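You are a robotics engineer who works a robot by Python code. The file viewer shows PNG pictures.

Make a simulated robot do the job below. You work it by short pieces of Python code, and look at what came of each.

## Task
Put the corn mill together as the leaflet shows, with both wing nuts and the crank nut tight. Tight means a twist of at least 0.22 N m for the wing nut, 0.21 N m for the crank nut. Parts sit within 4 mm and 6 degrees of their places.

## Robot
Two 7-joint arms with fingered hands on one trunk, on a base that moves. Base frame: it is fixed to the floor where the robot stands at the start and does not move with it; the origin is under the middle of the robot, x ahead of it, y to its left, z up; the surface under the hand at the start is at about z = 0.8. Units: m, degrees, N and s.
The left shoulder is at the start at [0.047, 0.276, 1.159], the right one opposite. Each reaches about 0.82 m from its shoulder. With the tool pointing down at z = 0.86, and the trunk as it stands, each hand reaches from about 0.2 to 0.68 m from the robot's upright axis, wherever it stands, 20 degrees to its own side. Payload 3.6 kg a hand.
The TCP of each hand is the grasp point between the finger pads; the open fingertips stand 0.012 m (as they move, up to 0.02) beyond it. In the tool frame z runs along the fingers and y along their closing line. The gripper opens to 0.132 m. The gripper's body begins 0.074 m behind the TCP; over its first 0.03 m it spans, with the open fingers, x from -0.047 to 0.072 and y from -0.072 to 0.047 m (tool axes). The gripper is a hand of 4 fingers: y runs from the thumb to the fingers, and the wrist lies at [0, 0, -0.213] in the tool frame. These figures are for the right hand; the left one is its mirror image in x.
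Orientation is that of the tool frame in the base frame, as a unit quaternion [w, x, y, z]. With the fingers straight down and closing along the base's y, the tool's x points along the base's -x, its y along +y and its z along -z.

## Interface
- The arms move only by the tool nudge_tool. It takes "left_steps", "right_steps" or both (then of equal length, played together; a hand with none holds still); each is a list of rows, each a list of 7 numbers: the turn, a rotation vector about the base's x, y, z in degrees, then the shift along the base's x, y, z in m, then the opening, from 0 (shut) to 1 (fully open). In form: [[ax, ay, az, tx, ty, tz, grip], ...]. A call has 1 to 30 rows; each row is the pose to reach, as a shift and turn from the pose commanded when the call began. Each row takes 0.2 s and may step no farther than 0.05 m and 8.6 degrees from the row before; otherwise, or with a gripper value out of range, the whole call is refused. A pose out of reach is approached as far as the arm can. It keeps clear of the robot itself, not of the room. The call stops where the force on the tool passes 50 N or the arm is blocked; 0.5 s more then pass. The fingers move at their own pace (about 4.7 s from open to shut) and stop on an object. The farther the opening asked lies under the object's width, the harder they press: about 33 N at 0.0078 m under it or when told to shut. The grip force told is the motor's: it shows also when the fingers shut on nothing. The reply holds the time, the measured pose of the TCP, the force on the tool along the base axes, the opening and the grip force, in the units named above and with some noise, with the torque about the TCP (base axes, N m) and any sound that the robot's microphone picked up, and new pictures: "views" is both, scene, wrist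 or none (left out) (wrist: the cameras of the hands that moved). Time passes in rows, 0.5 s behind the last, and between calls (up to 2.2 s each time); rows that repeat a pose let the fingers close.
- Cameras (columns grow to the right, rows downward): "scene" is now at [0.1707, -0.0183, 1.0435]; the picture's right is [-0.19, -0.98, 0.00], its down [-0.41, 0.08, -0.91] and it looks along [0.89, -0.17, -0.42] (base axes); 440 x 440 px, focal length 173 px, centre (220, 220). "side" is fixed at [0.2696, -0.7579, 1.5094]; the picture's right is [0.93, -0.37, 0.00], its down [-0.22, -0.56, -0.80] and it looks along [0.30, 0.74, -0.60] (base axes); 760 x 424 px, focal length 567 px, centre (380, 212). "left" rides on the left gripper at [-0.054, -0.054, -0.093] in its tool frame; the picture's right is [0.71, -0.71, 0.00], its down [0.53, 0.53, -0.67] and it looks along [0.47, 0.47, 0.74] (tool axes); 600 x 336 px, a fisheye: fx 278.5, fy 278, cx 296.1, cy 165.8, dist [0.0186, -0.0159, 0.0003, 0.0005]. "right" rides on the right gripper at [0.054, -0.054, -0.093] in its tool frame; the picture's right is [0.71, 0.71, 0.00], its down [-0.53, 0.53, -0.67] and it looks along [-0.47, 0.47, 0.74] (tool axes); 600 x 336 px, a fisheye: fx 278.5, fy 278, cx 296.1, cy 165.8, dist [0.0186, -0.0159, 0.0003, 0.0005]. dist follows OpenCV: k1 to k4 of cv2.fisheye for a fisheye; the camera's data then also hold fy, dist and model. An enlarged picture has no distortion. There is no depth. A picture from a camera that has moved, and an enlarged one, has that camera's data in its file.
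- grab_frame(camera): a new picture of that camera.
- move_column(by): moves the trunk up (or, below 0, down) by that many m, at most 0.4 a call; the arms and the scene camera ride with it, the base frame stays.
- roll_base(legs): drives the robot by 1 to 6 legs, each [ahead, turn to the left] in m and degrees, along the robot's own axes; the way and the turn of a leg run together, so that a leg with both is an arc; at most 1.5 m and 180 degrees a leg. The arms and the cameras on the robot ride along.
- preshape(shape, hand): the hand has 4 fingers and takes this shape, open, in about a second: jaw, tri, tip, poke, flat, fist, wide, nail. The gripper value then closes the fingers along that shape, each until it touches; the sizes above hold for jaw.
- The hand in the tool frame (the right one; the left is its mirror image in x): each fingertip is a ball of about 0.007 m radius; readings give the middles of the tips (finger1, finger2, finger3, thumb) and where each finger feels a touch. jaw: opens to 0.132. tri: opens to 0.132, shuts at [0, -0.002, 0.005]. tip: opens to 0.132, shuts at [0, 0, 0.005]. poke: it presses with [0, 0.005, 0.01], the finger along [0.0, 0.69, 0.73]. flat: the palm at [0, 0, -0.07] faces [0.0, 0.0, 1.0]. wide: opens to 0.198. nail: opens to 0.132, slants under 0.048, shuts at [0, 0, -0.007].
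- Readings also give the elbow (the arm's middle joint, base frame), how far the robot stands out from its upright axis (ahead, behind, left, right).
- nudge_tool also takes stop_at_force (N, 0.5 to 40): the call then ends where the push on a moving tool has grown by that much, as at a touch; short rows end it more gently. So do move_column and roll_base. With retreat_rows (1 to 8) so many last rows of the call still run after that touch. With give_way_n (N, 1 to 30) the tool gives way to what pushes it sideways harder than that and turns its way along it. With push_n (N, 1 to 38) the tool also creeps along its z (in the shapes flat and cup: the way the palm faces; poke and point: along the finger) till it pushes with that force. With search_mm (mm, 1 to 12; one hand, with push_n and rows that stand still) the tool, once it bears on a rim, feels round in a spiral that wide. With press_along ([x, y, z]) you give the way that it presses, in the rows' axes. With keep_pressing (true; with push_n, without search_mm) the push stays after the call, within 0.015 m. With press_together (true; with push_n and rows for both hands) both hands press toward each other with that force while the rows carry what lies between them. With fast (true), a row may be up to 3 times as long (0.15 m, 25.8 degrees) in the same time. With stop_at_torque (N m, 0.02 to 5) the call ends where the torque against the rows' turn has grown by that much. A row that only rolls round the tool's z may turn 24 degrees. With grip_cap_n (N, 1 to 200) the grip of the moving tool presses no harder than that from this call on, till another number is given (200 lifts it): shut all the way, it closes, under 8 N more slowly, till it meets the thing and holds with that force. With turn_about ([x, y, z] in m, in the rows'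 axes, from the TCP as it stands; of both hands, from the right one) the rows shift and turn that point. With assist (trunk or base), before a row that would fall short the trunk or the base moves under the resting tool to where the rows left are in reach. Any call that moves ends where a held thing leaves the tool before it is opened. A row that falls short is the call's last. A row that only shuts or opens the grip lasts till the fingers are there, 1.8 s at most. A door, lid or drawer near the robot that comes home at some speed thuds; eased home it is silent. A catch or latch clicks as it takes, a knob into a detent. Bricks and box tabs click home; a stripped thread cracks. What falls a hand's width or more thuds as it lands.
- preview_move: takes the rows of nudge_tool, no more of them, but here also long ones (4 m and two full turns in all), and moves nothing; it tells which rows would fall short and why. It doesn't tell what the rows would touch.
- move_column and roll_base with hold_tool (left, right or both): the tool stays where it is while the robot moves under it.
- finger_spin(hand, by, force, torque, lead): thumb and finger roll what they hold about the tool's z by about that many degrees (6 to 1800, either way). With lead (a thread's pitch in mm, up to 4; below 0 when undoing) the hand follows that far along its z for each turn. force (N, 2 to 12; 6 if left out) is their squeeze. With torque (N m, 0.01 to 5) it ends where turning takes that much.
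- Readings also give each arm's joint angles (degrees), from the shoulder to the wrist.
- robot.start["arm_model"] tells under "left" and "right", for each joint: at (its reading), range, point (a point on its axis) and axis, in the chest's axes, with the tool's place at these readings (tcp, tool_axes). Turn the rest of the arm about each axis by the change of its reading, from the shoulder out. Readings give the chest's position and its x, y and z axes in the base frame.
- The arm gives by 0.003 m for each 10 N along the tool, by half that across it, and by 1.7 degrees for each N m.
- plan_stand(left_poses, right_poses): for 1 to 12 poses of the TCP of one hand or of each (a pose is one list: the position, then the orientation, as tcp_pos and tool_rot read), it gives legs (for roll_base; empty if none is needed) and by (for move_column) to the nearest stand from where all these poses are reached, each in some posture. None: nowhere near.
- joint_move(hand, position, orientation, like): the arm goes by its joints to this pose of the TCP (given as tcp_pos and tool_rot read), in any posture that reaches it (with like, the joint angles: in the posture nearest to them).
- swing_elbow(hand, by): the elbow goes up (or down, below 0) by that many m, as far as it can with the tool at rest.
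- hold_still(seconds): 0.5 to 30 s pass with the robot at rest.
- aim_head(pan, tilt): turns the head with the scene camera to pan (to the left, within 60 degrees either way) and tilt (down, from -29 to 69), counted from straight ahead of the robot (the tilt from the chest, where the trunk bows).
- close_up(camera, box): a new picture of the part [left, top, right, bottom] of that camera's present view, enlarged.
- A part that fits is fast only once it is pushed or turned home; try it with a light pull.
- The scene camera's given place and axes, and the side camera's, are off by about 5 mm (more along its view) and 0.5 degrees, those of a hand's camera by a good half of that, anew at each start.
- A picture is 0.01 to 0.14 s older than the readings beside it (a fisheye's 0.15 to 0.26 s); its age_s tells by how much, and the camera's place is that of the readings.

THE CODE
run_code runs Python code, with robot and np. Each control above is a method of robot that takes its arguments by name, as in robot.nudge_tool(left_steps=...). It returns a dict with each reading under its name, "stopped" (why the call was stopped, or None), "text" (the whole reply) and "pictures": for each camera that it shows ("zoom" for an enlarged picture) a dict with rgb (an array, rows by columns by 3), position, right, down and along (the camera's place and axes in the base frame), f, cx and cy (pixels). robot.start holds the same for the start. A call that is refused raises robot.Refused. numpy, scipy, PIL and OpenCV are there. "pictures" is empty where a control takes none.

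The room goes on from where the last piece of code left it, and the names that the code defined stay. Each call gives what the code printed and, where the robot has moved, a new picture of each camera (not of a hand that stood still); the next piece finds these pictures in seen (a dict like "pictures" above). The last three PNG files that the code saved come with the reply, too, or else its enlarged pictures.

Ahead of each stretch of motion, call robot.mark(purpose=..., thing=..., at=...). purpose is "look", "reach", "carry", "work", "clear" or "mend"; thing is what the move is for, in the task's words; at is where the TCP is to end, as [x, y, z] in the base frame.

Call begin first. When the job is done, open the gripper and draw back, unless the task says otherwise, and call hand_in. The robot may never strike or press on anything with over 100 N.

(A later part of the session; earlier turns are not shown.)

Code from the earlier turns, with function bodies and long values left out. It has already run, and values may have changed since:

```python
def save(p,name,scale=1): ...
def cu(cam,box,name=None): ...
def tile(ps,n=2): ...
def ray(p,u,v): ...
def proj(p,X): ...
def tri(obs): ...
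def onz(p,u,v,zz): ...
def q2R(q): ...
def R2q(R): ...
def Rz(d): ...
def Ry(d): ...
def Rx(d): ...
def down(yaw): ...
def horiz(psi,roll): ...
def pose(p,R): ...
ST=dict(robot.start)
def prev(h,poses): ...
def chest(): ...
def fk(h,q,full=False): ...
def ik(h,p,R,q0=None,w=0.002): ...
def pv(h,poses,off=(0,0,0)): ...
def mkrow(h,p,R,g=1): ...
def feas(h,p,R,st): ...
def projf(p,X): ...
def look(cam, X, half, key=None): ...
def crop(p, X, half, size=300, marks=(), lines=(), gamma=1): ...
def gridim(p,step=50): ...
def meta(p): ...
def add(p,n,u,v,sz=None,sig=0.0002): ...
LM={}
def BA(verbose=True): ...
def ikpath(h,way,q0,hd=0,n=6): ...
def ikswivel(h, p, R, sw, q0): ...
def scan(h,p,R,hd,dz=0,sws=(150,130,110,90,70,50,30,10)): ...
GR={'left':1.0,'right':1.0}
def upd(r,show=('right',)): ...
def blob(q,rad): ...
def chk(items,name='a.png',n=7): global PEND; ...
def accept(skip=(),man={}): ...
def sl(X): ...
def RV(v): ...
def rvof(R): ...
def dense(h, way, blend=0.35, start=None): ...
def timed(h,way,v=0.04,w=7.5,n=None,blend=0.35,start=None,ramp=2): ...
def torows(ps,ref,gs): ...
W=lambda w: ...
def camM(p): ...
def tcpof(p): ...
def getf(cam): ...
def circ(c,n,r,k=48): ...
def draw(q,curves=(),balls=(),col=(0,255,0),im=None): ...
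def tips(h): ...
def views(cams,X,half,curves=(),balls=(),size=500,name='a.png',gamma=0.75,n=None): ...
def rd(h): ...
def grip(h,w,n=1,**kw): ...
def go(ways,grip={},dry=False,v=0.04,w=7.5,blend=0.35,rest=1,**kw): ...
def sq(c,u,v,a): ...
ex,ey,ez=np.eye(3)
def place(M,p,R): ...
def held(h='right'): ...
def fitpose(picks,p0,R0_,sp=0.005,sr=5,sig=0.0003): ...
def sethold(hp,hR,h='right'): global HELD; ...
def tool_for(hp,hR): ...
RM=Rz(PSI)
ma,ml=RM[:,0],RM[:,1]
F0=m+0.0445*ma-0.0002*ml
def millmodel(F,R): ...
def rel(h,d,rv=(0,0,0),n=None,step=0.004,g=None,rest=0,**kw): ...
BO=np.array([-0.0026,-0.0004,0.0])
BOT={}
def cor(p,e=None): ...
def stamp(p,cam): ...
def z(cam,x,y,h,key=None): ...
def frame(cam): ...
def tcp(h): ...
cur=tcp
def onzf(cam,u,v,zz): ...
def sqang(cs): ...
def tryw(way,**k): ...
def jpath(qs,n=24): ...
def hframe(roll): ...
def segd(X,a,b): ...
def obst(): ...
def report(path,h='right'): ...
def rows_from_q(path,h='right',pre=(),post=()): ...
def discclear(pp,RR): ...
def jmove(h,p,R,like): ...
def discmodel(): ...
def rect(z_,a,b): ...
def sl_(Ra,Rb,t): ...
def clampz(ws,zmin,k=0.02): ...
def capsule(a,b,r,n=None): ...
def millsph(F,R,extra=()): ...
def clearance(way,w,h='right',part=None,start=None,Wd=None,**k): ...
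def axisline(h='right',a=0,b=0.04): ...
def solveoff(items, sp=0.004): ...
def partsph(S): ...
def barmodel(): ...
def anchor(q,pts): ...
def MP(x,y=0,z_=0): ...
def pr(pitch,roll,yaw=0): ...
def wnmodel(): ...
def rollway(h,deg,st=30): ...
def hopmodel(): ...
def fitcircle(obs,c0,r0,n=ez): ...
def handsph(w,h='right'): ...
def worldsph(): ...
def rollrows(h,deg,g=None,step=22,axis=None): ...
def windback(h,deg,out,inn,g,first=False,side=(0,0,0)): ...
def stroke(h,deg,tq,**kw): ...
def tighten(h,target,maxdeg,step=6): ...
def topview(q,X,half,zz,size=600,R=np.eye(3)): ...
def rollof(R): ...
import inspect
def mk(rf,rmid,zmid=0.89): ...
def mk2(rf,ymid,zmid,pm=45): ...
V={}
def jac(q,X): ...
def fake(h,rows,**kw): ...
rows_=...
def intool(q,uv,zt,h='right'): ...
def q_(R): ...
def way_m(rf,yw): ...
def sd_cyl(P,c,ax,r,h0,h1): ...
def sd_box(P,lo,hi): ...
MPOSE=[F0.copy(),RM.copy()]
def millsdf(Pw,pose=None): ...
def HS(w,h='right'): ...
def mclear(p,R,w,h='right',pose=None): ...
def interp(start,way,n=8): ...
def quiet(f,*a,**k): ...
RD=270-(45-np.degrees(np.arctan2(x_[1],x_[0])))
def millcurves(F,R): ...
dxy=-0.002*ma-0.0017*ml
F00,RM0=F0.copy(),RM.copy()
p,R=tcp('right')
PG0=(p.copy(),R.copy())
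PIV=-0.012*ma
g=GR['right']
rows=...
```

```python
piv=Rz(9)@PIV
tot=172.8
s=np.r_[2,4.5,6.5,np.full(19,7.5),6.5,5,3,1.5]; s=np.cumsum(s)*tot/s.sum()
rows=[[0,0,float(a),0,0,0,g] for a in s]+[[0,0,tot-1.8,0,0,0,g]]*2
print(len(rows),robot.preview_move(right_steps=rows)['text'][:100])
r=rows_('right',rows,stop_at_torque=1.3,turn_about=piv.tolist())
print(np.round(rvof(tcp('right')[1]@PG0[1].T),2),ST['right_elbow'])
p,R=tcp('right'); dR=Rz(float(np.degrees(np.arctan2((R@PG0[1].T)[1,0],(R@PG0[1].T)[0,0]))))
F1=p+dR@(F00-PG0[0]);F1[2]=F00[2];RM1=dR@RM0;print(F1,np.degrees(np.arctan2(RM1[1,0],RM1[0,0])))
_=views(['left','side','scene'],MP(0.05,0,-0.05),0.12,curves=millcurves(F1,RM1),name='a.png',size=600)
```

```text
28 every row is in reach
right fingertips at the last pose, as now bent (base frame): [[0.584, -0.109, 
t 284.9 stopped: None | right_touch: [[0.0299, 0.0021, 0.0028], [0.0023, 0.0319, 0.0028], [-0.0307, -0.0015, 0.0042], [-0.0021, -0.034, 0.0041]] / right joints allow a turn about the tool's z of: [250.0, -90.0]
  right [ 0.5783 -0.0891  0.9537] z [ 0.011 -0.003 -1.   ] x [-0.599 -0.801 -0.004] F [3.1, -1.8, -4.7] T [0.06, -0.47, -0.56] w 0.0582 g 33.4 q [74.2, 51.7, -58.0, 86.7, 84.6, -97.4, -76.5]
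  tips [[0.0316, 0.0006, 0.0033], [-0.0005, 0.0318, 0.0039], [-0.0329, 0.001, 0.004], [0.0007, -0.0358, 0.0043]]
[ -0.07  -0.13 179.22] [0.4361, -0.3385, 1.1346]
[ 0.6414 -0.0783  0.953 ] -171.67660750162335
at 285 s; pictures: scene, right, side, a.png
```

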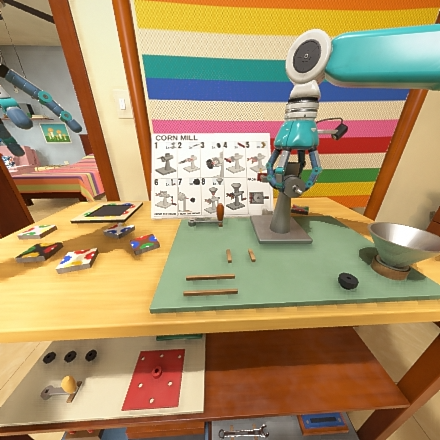

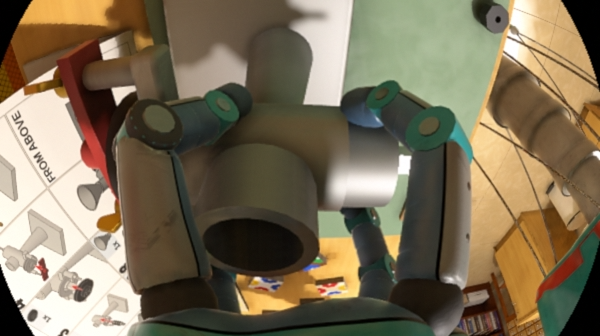

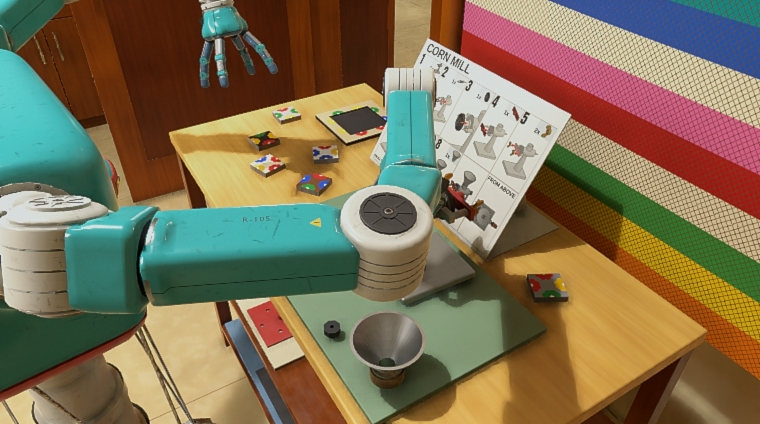

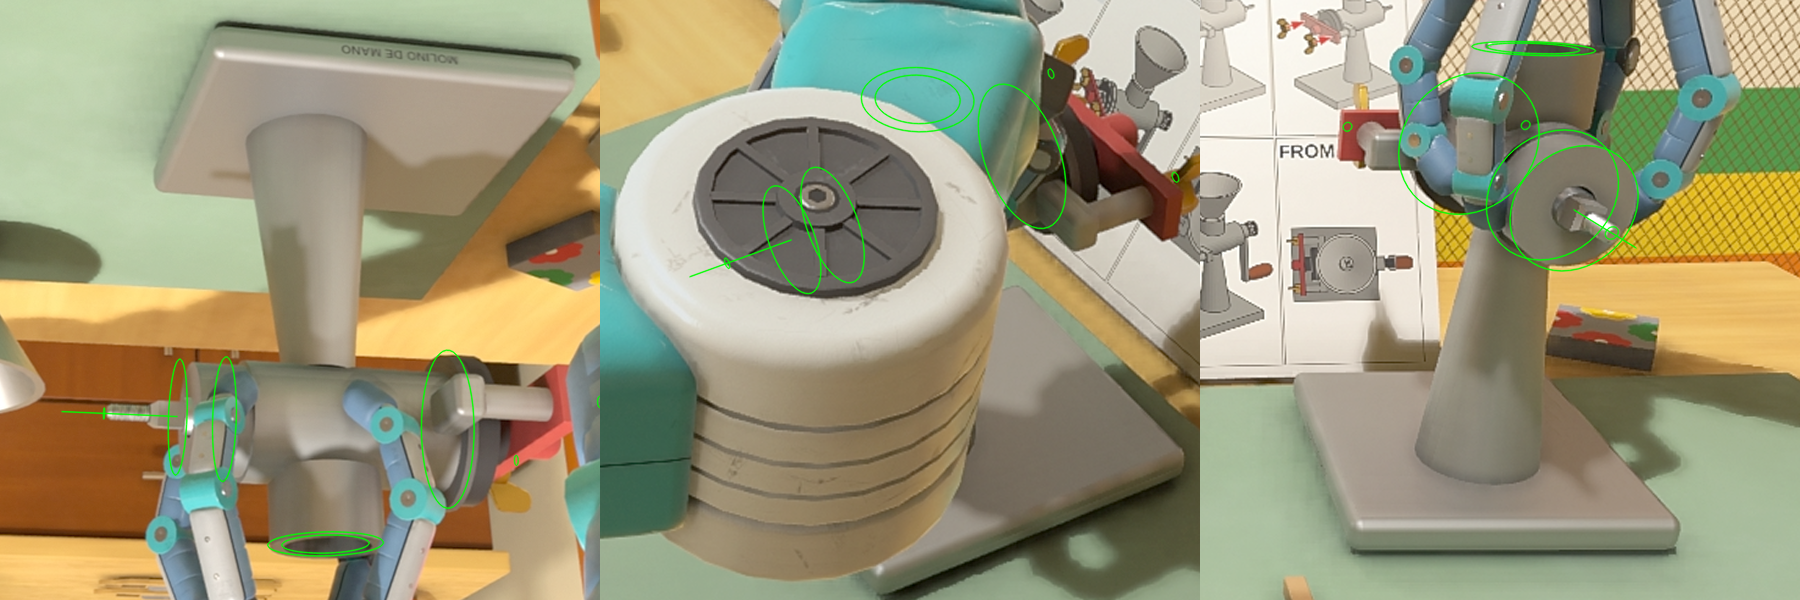

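```python
MPOSE[:]=[F1.copy(),RM1.copy()]
CH=LM['crankH'].copy(); print(CH)
for hd in (13,16,19):
    print(hd); scan('right',np.r_[CH[:2],0.826],pr(90,RD-180),hd,sws=(120,100,80,60))
def crankmodel():
    # origin: centre of hub's top face; z up; arm along -y
    c=[circ(np.zeros(3),ez,0.011),circ(np.array([0,0,-0.013]),ez,0.011)]
    c+=[np.array([[x,y,0] for x,y in ((.005,.005),(-.005,.005),(-.005,-.005),(.005,-.005),(.005,.005))])]
    c+=[np.array([[0,0,0],[0,-0.085,0],[0,-0.085,0.048]])]
    return c
CM=crankmodel(); CR=Rz(9.1)
_=views(['left','scene'],CH+np.array([0.008,-0.04,0.01]),0.07,curves=place(CM,CH,CR),name='a.png',size=900)
_=views(['left','scene'],F1+RM1@np.array([0.115,0,0]),0.025,curves=millcurves(F1,RM1),name='b.png',size=800)
```

```text
[0.6266 0.1583 0.8272]
13
   120 [ 86.  20. -98.  32. 110. -72. -86.] OK [ 0.45 -0.06  1.12]
   100 [ 81.  20. -79.  32.  90. -78. -85.] OK [ 0.46 -0.07  1.1 ]
   80 [ 76.  18. -59.  32.  72. -84. -86.] OK [ 0.45 -0.07  1.08]
   60 [ 72.  15. -40.  32.  53. -89. -89.] OK [ 0.44 -0.06  1.06]
16
   120 [ 86.  29. -99.  45. 108. -70. -80.] OK [ 0.48 -0.08  1.13]
   100 [ 79.  29. -79.  45.  90. -78. -79.] OK [ 0.48 -0.08  1.1 ]
   80 [ 72.  26. -59.  44.  72. -86. -80.] OK [ 0.48 -0.09  1.07]
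   60 [ 67.  21. -40.  44.  53. -93. -84.] OK [ 0.46 -0.08  1.04]
19
   120 [ 86.  36. -99.  54. 107. -68. -76.] OK [ 0.5  -0.08  1.14]
   100 [ 77.  35. -79.  54.  89. -77. -74.] OK [ 0.5 -0.1  1.1]
   80 [ 69.  32. -58.  53.  72. -87. -76.] OK [ 0.49 -0.1   1.06]
   60 [ 63.  26. -39.  53.  54. -95. -80.] OK [ 0.48 -0.09  1.03]
at 285 s; pictures: a.png, b.png
```

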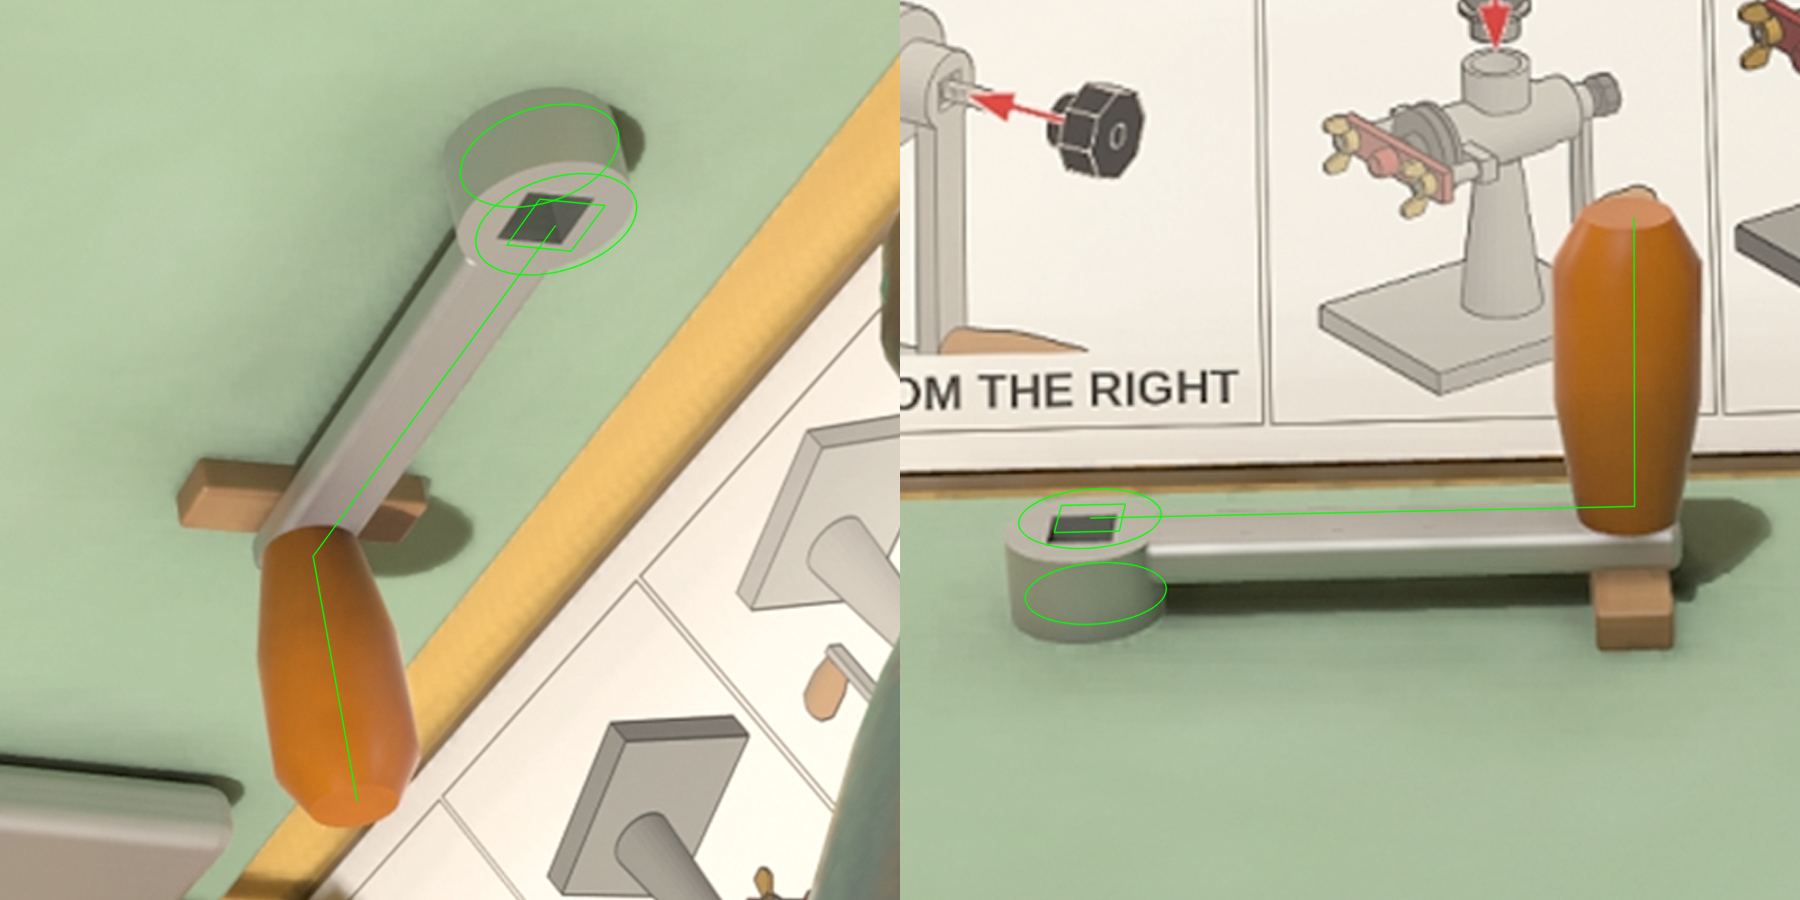

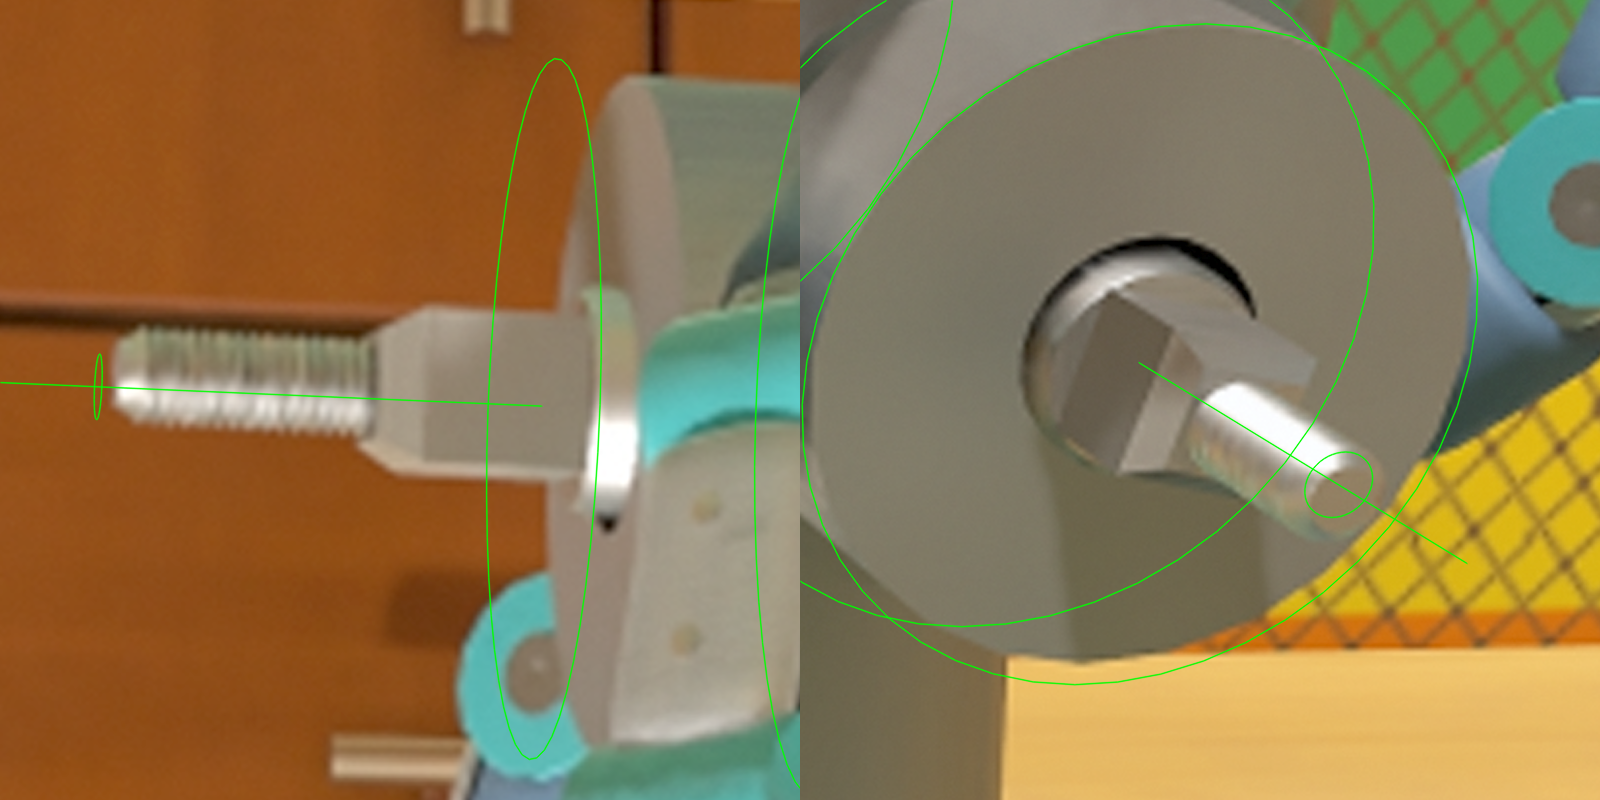

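```python
from scipy.optimize import least_squares
VSQ={k:V[k] for k in ('left','scene')}
mb=-RM1[:,0]; lb=-RM1[:,1]; RB=np.c_[mb,lb,ez]; PSB=np.degrees(np.arctan2(mb[1],mb[0]));print(PSB)
TIP=F1+RM1@np.array([0.133,0,0]);print(TIP)
def sqc(c,a,s,sy,sz,dx=0): return c+RB@(Rx(a)@np.array([dx,sy*s/2,sz*s/2]))
for cam,pk in (('scene',[((372,328),1,1,0),((320,471),1,-1,0),((515,360),-1,1,0),((313,289),1,1,0.01),((260,430),1,-1,0.01)]),('left',[((428,307),1,-1,0),((423,457),1,1,0),((405,474),-1,1,0)])):
    def f(x):
        c=TIP+0.0188*mb+RB@(x[:3]*0.001)
        return np.r_[np.concatenate([np.ravel(proj(VSQ[cam],sqc(c,x[3],x[4]*0.001,sy,sz,dx)))-uv for uv,sy,sz,dx in pk]),x[:3]*0.3,(x[4]-9.5)*3]
    s=least_squares(f,[0,0,0,0,9.5]);print(cam,np.round(s.x,2),np.round(s.fun,1))
_=views(['left','scene'],CH+np.array([0.008,-0.04,0.01]),0.07,name='a.png',size=900)
print(tri([(V['left'],546,219),(V['scene'],182,528)]),tri([(V['left'],355,806),(V['scene'],728,213)]))
```

```text
8.323392498376654
[ 0.5098 -0.0975  0.953 ]
scene [ 8.26 -0.7  -6.21 11.39  9.35] [ 4.2  1.7  0.4  0.8 -0.  -2.3 -2.   0.9 -2.8 -1.1  2.5 -0.2 -1.9 -0.5]
left [ 3.26  0.34 -1.34  9.11  9.16] [ 0.6  0.2  2.  -0.2 -2.7  0.   1.   0.1 -0.4 -1. ]
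(array([0.625 , 0.1609, 0.8245]), [2.4, 2.4]) (array([0.6395, 0.0779, 0.8745]), [2.2, 2.2])
at 285 s; pictures: a.png
```

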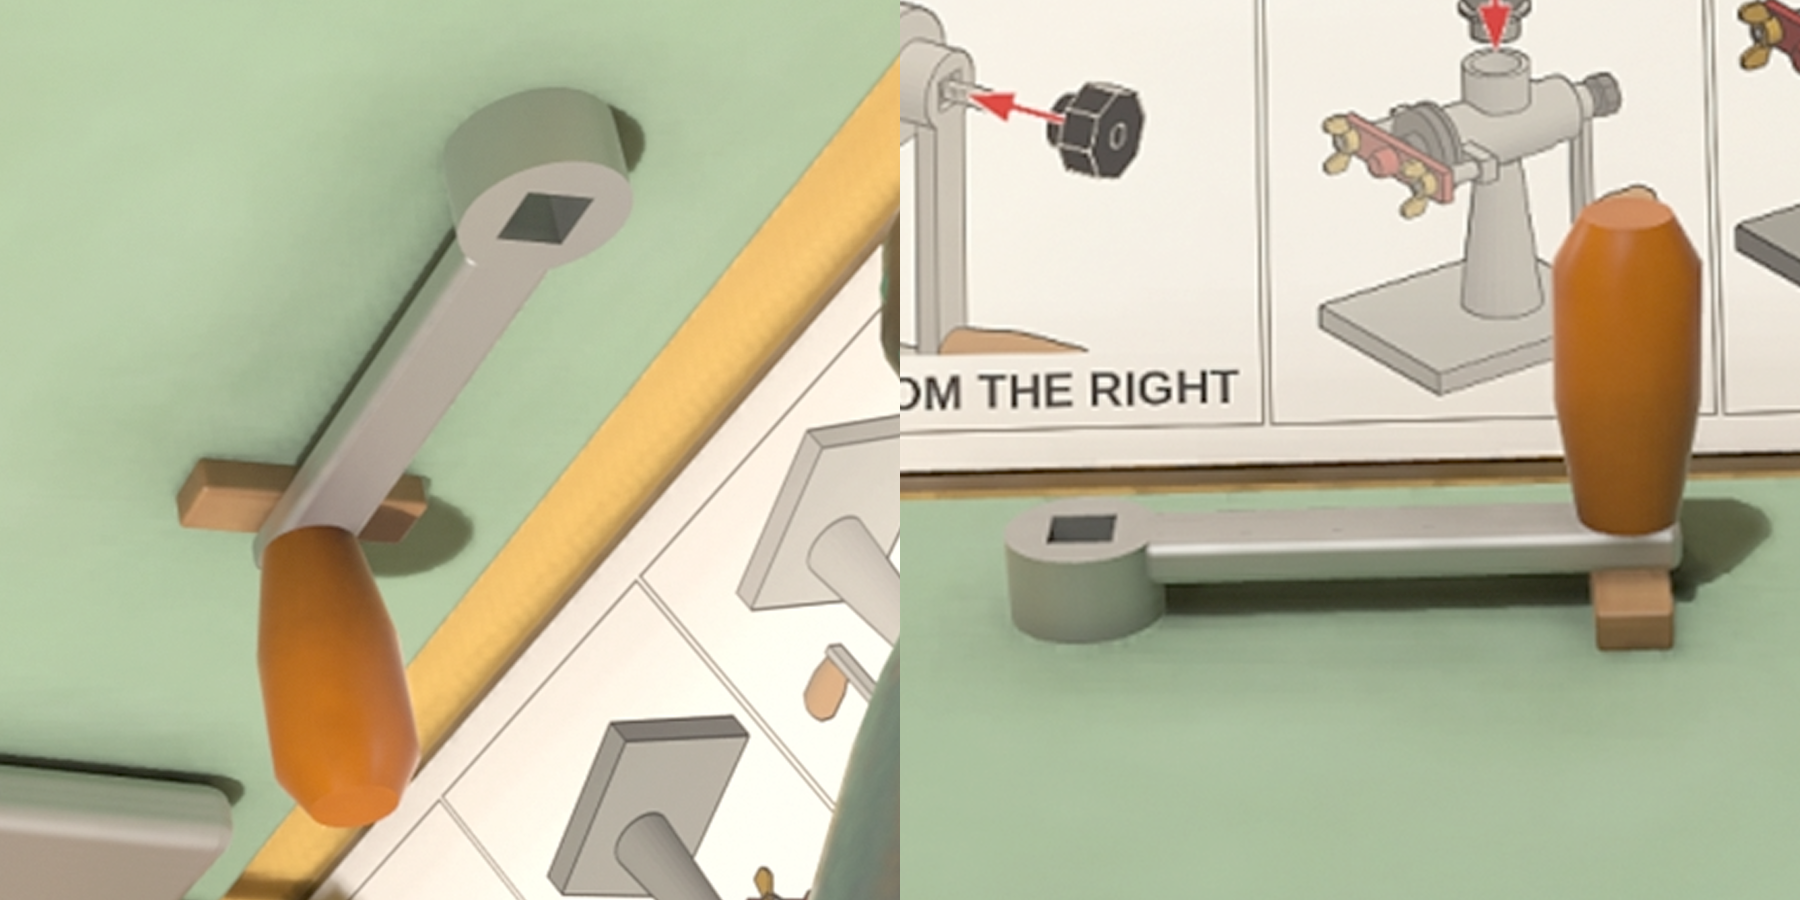

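```python
CH=np.array([0.625,0.1605,0.8255]); CR=Rz(9.5)
p,R=cur('right')
robot.mark(purpose='clear',thing='corn mill body',at=[0.605,-0.045,1.035])
r=rows_('right',[[0,0,-0.5,0,0,0,W(0.081)]])
if r['stopped'] is None and ST['right_gripper_force']<2:
    p,R=cur('right')
    w_=[(p+np.array([0,0,0.062]),pr(90,RD-180)),(np.array([0.605,-0.045,1.035]),pr(90,RD-180+10))]
    print([int(1000*mclear(a,b,0.081)) for a,b in interp((p,R),w_,6)])
    r=go({'right':w_},v=0.018,blend=0.2)
```

```text
t 286.0 stopped: None | right_touch: [[0.0341, 0.0021, 0.0031], [0.0042, 0.0334, 0.0033], -, [-0.0043, -0.0374, 0.0039]] / right joints allow a turn about the tool's z of: [250.0, -90.0]
  right [ 0.5776 -0.0882  0.9537] z [ 0.001 -0.002 -1.   ] x [-0.595 -0.804  0.001] F [1.5, -2.8, -3.7] T [0.03, -0.03, -0.04] w 0.0651 g 0.1 q [74.4, 51.5, -57.9, 86.2, 85.0, -97.7, -76.9]
  tips [[0.0376, 0.0003, 0.005], [0.0002, 0.0371, 0.005], [-0.0358, 0.0007, 0.0039], [0.0, -0.0398, 0.0039]]
[2, 5, 9, 9, 9, 13, 14, 16, 17, 17, 19, 23]
t 288.5 stopped: None | right joints allow a turn about the tool's z of: [240.0, -90.0]
  right [ 0.6045 -0.0444  1.0389] z [-0.002 -0.006 -1.   ] x [-0.715 -0.699  0.006] F [-0.4, -0.1, -0.4] T [-0.01, -0.01, 0.0] w 0.0812 g 0.0 q [88.5, 43.9, -60.8, 68.5, 89.8, -103.4, -73.1]
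  miss [-0.5  0.6  3.9] [-0.29  0.17  0.26]
at 288 s; pictures: scene, right, side
```

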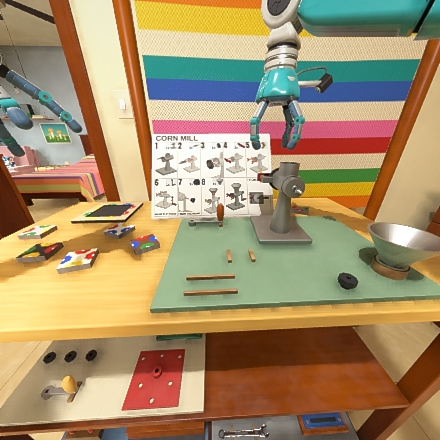

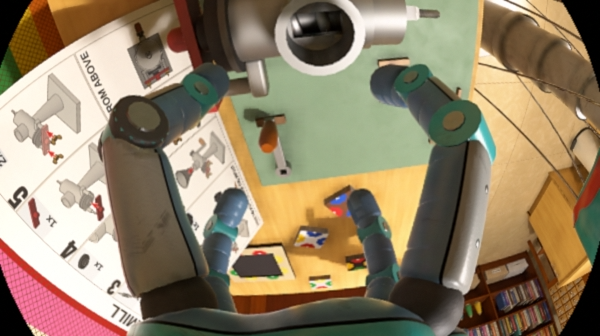

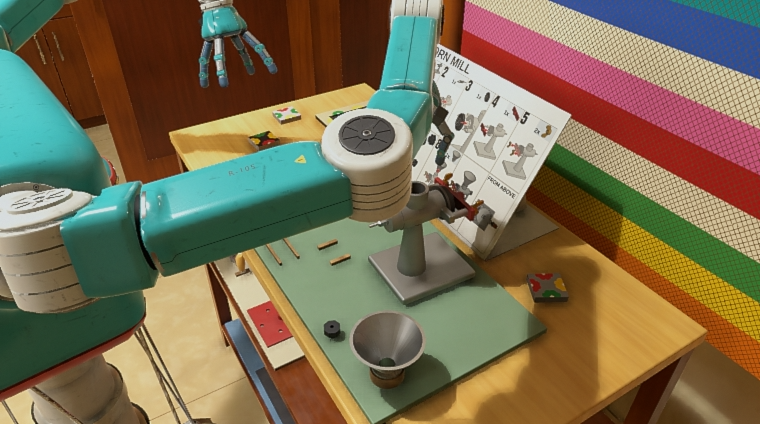

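```python
def millcurves(F,R):
    c=[circ(F+R@np.array([x,0,0]),R[:,0],r) for x,r in ((0,0.03),(0.083,0.0228),(0.1025,0.021),(0.1335,0.002))]
    c+=[circ(F+R@np.array([0.051,0,0.0457]),R[:,2],r) for r in (0.016,0.0212)]
    for s in (1,-1):
        c+=[circ(F+R@np.array([-0.0445,s*0.0418,0]),R[:,0],0.002)]
    return c
_=views(['left','right','side','scene'],F1+RM1@np.array([0.055,0,0.0]),0.1,curves=millcurves(F1,RM1),name='a.png',size=800,n=2)
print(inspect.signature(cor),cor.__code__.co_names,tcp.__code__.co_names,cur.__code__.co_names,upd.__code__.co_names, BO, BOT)
```

```text
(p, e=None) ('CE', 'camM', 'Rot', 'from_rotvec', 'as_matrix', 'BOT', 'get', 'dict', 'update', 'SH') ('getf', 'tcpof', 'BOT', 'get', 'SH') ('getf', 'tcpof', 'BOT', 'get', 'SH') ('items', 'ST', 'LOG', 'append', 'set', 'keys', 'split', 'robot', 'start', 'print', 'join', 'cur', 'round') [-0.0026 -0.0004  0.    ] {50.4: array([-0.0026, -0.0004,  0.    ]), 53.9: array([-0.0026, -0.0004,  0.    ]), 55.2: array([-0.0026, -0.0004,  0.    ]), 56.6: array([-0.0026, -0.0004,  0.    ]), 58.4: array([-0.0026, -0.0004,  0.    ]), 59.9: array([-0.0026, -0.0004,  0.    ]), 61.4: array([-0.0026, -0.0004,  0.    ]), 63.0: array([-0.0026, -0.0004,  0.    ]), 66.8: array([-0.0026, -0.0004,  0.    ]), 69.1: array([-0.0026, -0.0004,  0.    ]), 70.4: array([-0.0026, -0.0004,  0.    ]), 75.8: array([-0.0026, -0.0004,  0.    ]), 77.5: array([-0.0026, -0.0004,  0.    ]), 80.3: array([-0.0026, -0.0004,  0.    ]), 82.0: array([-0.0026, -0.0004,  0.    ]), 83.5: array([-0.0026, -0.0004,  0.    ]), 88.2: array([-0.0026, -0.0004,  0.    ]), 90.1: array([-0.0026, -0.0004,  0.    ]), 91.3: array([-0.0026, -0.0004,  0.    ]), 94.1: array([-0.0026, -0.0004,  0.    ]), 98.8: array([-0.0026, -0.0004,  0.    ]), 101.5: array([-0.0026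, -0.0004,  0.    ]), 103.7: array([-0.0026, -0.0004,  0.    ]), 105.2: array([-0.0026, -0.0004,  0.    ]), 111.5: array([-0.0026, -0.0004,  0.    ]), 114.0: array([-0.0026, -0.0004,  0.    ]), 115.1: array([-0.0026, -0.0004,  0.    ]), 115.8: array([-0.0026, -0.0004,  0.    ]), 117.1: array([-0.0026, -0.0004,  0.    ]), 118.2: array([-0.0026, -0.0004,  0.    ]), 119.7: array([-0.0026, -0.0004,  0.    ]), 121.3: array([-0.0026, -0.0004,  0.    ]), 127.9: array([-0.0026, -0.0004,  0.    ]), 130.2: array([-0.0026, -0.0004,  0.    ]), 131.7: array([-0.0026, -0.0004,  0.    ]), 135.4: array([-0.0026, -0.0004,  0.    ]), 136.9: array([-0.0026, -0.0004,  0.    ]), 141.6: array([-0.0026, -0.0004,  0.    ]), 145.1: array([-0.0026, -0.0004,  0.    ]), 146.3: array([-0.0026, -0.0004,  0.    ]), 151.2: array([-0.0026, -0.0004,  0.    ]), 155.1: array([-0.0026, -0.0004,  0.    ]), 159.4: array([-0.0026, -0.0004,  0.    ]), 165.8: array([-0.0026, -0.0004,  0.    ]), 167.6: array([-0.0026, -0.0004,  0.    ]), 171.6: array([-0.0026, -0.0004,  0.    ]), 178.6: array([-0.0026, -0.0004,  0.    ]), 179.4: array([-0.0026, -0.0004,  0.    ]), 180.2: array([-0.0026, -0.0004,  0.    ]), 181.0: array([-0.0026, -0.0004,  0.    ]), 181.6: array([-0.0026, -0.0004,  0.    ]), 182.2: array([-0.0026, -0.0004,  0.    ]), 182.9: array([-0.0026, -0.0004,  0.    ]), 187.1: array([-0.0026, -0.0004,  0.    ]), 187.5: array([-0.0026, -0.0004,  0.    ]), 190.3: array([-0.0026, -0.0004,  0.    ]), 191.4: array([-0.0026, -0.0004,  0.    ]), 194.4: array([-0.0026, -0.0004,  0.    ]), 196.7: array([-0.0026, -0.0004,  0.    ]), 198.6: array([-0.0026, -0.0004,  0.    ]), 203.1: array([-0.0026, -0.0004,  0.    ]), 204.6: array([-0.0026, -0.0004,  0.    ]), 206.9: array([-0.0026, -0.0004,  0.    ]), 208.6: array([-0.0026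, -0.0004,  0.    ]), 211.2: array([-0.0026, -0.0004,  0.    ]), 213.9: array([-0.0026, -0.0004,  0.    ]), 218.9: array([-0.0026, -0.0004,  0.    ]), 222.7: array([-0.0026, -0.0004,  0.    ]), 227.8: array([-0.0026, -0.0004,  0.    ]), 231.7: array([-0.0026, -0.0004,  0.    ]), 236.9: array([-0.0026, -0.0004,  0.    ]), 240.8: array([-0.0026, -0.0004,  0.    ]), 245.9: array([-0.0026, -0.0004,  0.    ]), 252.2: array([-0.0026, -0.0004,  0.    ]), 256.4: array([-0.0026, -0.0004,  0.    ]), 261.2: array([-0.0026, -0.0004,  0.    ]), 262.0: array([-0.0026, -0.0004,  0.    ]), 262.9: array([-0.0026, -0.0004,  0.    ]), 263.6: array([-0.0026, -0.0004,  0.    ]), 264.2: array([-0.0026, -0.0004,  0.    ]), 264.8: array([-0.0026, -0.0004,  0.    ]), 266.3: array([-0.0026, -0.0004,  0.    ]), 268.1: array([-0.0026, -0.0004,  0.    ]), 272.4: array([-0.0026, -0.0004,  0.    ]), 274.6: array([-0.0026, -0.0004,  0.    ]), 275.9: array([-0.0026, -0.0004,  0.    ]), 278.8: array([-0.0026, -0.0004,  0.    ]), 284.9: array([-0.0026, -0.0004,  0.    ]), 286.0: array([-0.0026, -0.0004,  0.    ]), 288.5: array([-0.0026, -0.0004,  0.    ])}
at 288 s; pictures: a.png
```

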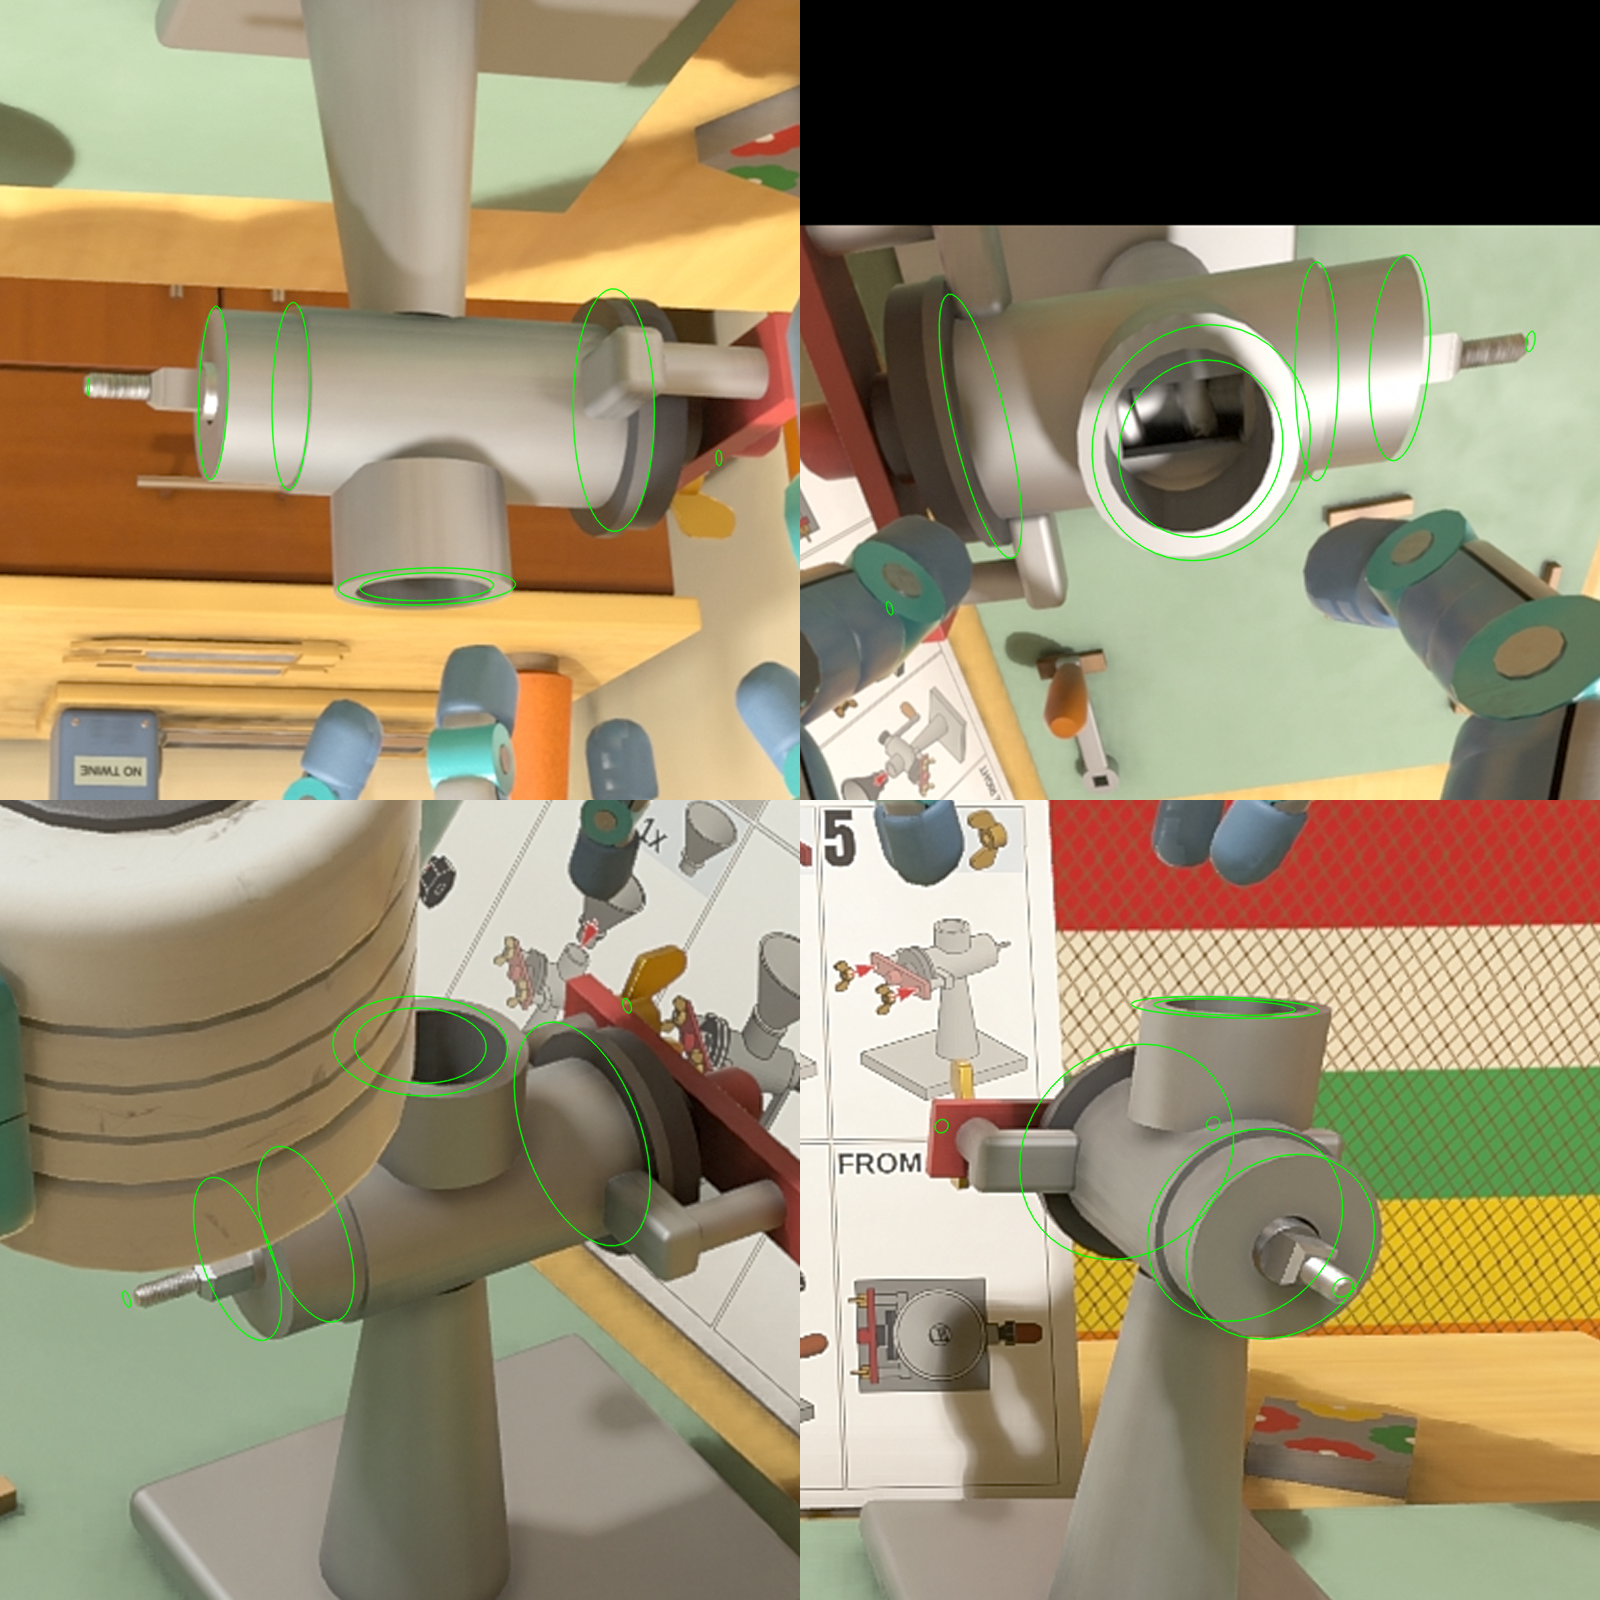

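```python
F1=F1+0.002*mb-0.001*lb; MPOSE[:]=[F1.copy(),RM1.copy()]; TIP=F1+RM1@np.array([0.1335,0,0])
robot.mark(purpose='reach',thing='crank',at=[float(CH[0]),float(CH[1]),0.826])
r=robot.roll_base(legs=[[0,14]]); upd(r,('right','left'))
print(ST['robot x, y, heading'],ST['chest position'],ST['right_elbow'])
_=views(['scene','right','side'],CH+np.array([0.008,-0.04,0.01]),0.07,curves=place(CM,CH,CR),name='a.png',size=600)
```

```text
t 290.3 stopped: None | 
  right [0.5959 0.0919 1.0379] z [-0.    -0.004 -1.   ] x [-0.519 -0.855  0.003] F [0.2, 0.0, -0.4] T [-0.01, 0.01, 0.01] w 0.0812 g 0.0 q [88.4, 43.9, -60.7, 68.7, 89.8, -103.4, -73.0]
  left [0.3022 0.4003 1.0517] z [ 0.176 -0.294 -0.939] x [ 0.95  -0.198  0.24 ] F [-0.2, -0.6, -0.5] T [0.01, -0.03, -0.01] w 0.1318 g 0.0 q [90.5, 65.2, -71.4, 95.5, -64.4, 79.6, 93.4]
[0.0057, -0.0274, 32.6] [0.0127, -0.0236, 1.1377] [0.501, -0.1707, 1.1908]
at 290 s; pictures: scene, right, left, side, a.png
```

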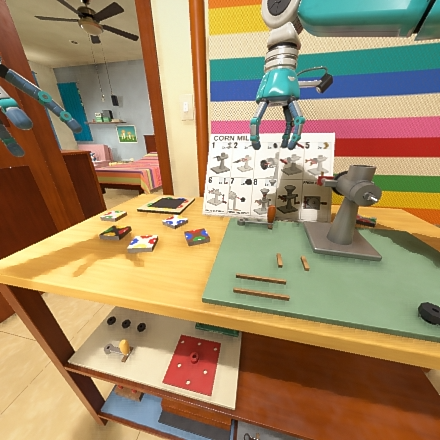

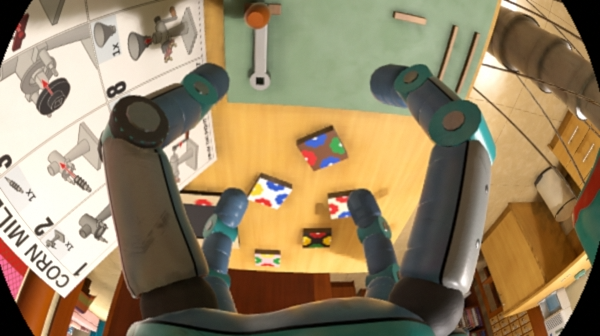

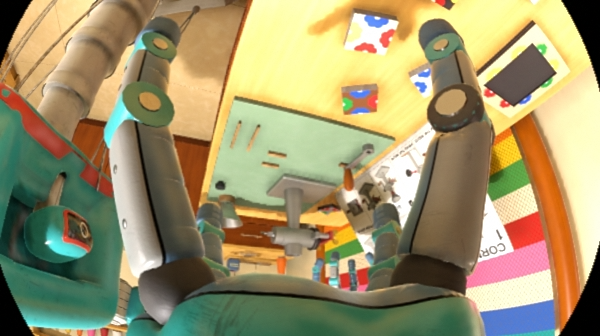

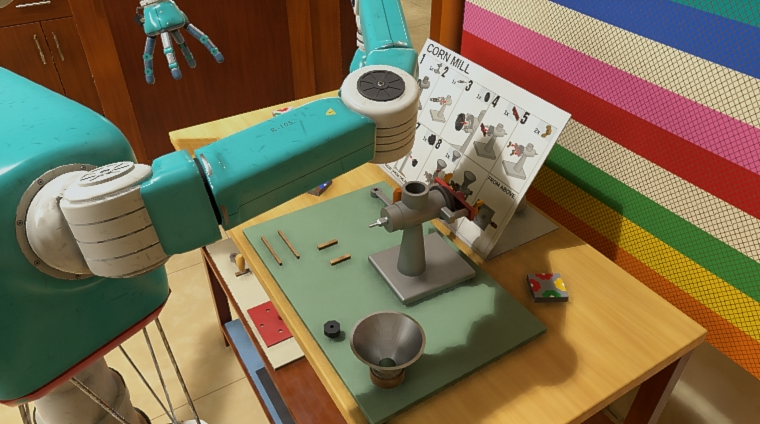

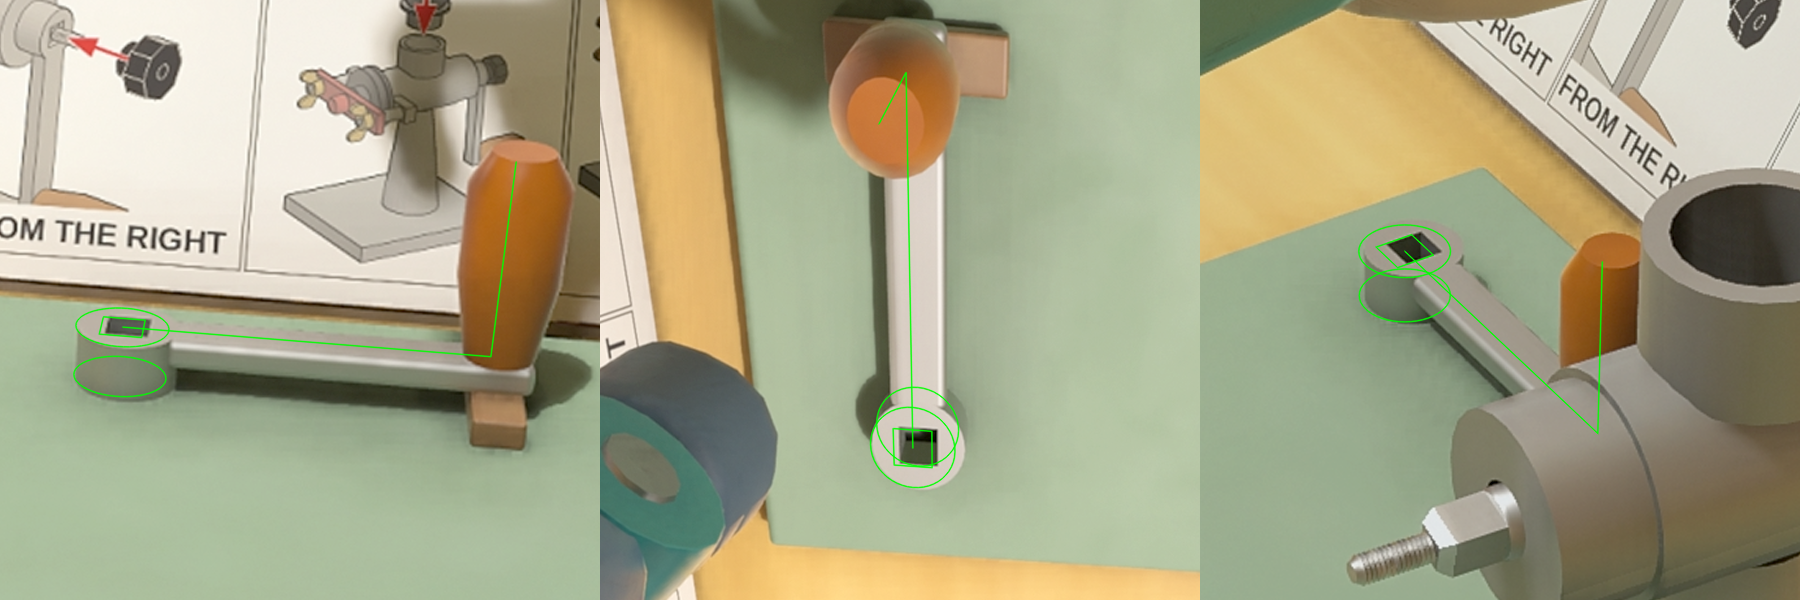

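```python
Rg=Rz(0.4)@pr(90,RD-180)
Gc=np.array([0.624,0.160,0.826])
w_=[(Gc+np.array([-0.008,-0.012,0.09]),Rg),(Gc+0.022*ez,Rg)]
print(go({'right':w_+[(Gc-0.003*ez,Rg)]},dry=True))
scan('right',Gc,Rg,0,sws=(100,80))
ok,_t=quiet(go,{'right':w_+[(Gc-0.003*ez,Rg)]},dry=True)
if ok:
    r=go({'right':w_},grip={'right':W(0.036)},v=0.028,rest=2)
    print(ST['right_elbow'])
    _=views(['scene','right','left'],CH+np.array([0.002,-0.01,0.01]),0.045,curves=place(CM,CH,CR)+[np.array([tcp('right')[0],tcp('right')[0]-0.04*ez])],name='a.png',size=600)
```

```text
8 rows: every row is in reach
True
   100 [ 80.  18. -75.  29.  87. -79. -86.] OK [ 0.45 -0.07  1.09]
   80 [ 76.  16. -55.  29.  68. -85. -87.] OK [ 0.45 -0.06  1.08]
t 292.9 stopped: None | left_mean force: [0.17, -0.01, -0.44] / right_mean force: [-0.19, 0.22, 0.0] / right joints allow a turn about the tool's z of: [260.0, -80.0]
  right [0.6239 0.1605 0.8489] z [-0.003  0.002 -1.   ] x [-0.578 -0.816  0.   ] F [-0.8, -0.2, 0.4] T [-0.04, -0.01, -0.01] w 0.036 g 0.0 q [79.4, 20.5, -65.3, 34.0, 78.8, -84.4, -84.6]
  miss [-0.1  0.5  0.9] [0.16 0.21 0.16]
[0.4587, -0.0767, 1.096]
at 293 s; pictures: scene, right, side, a.png
```

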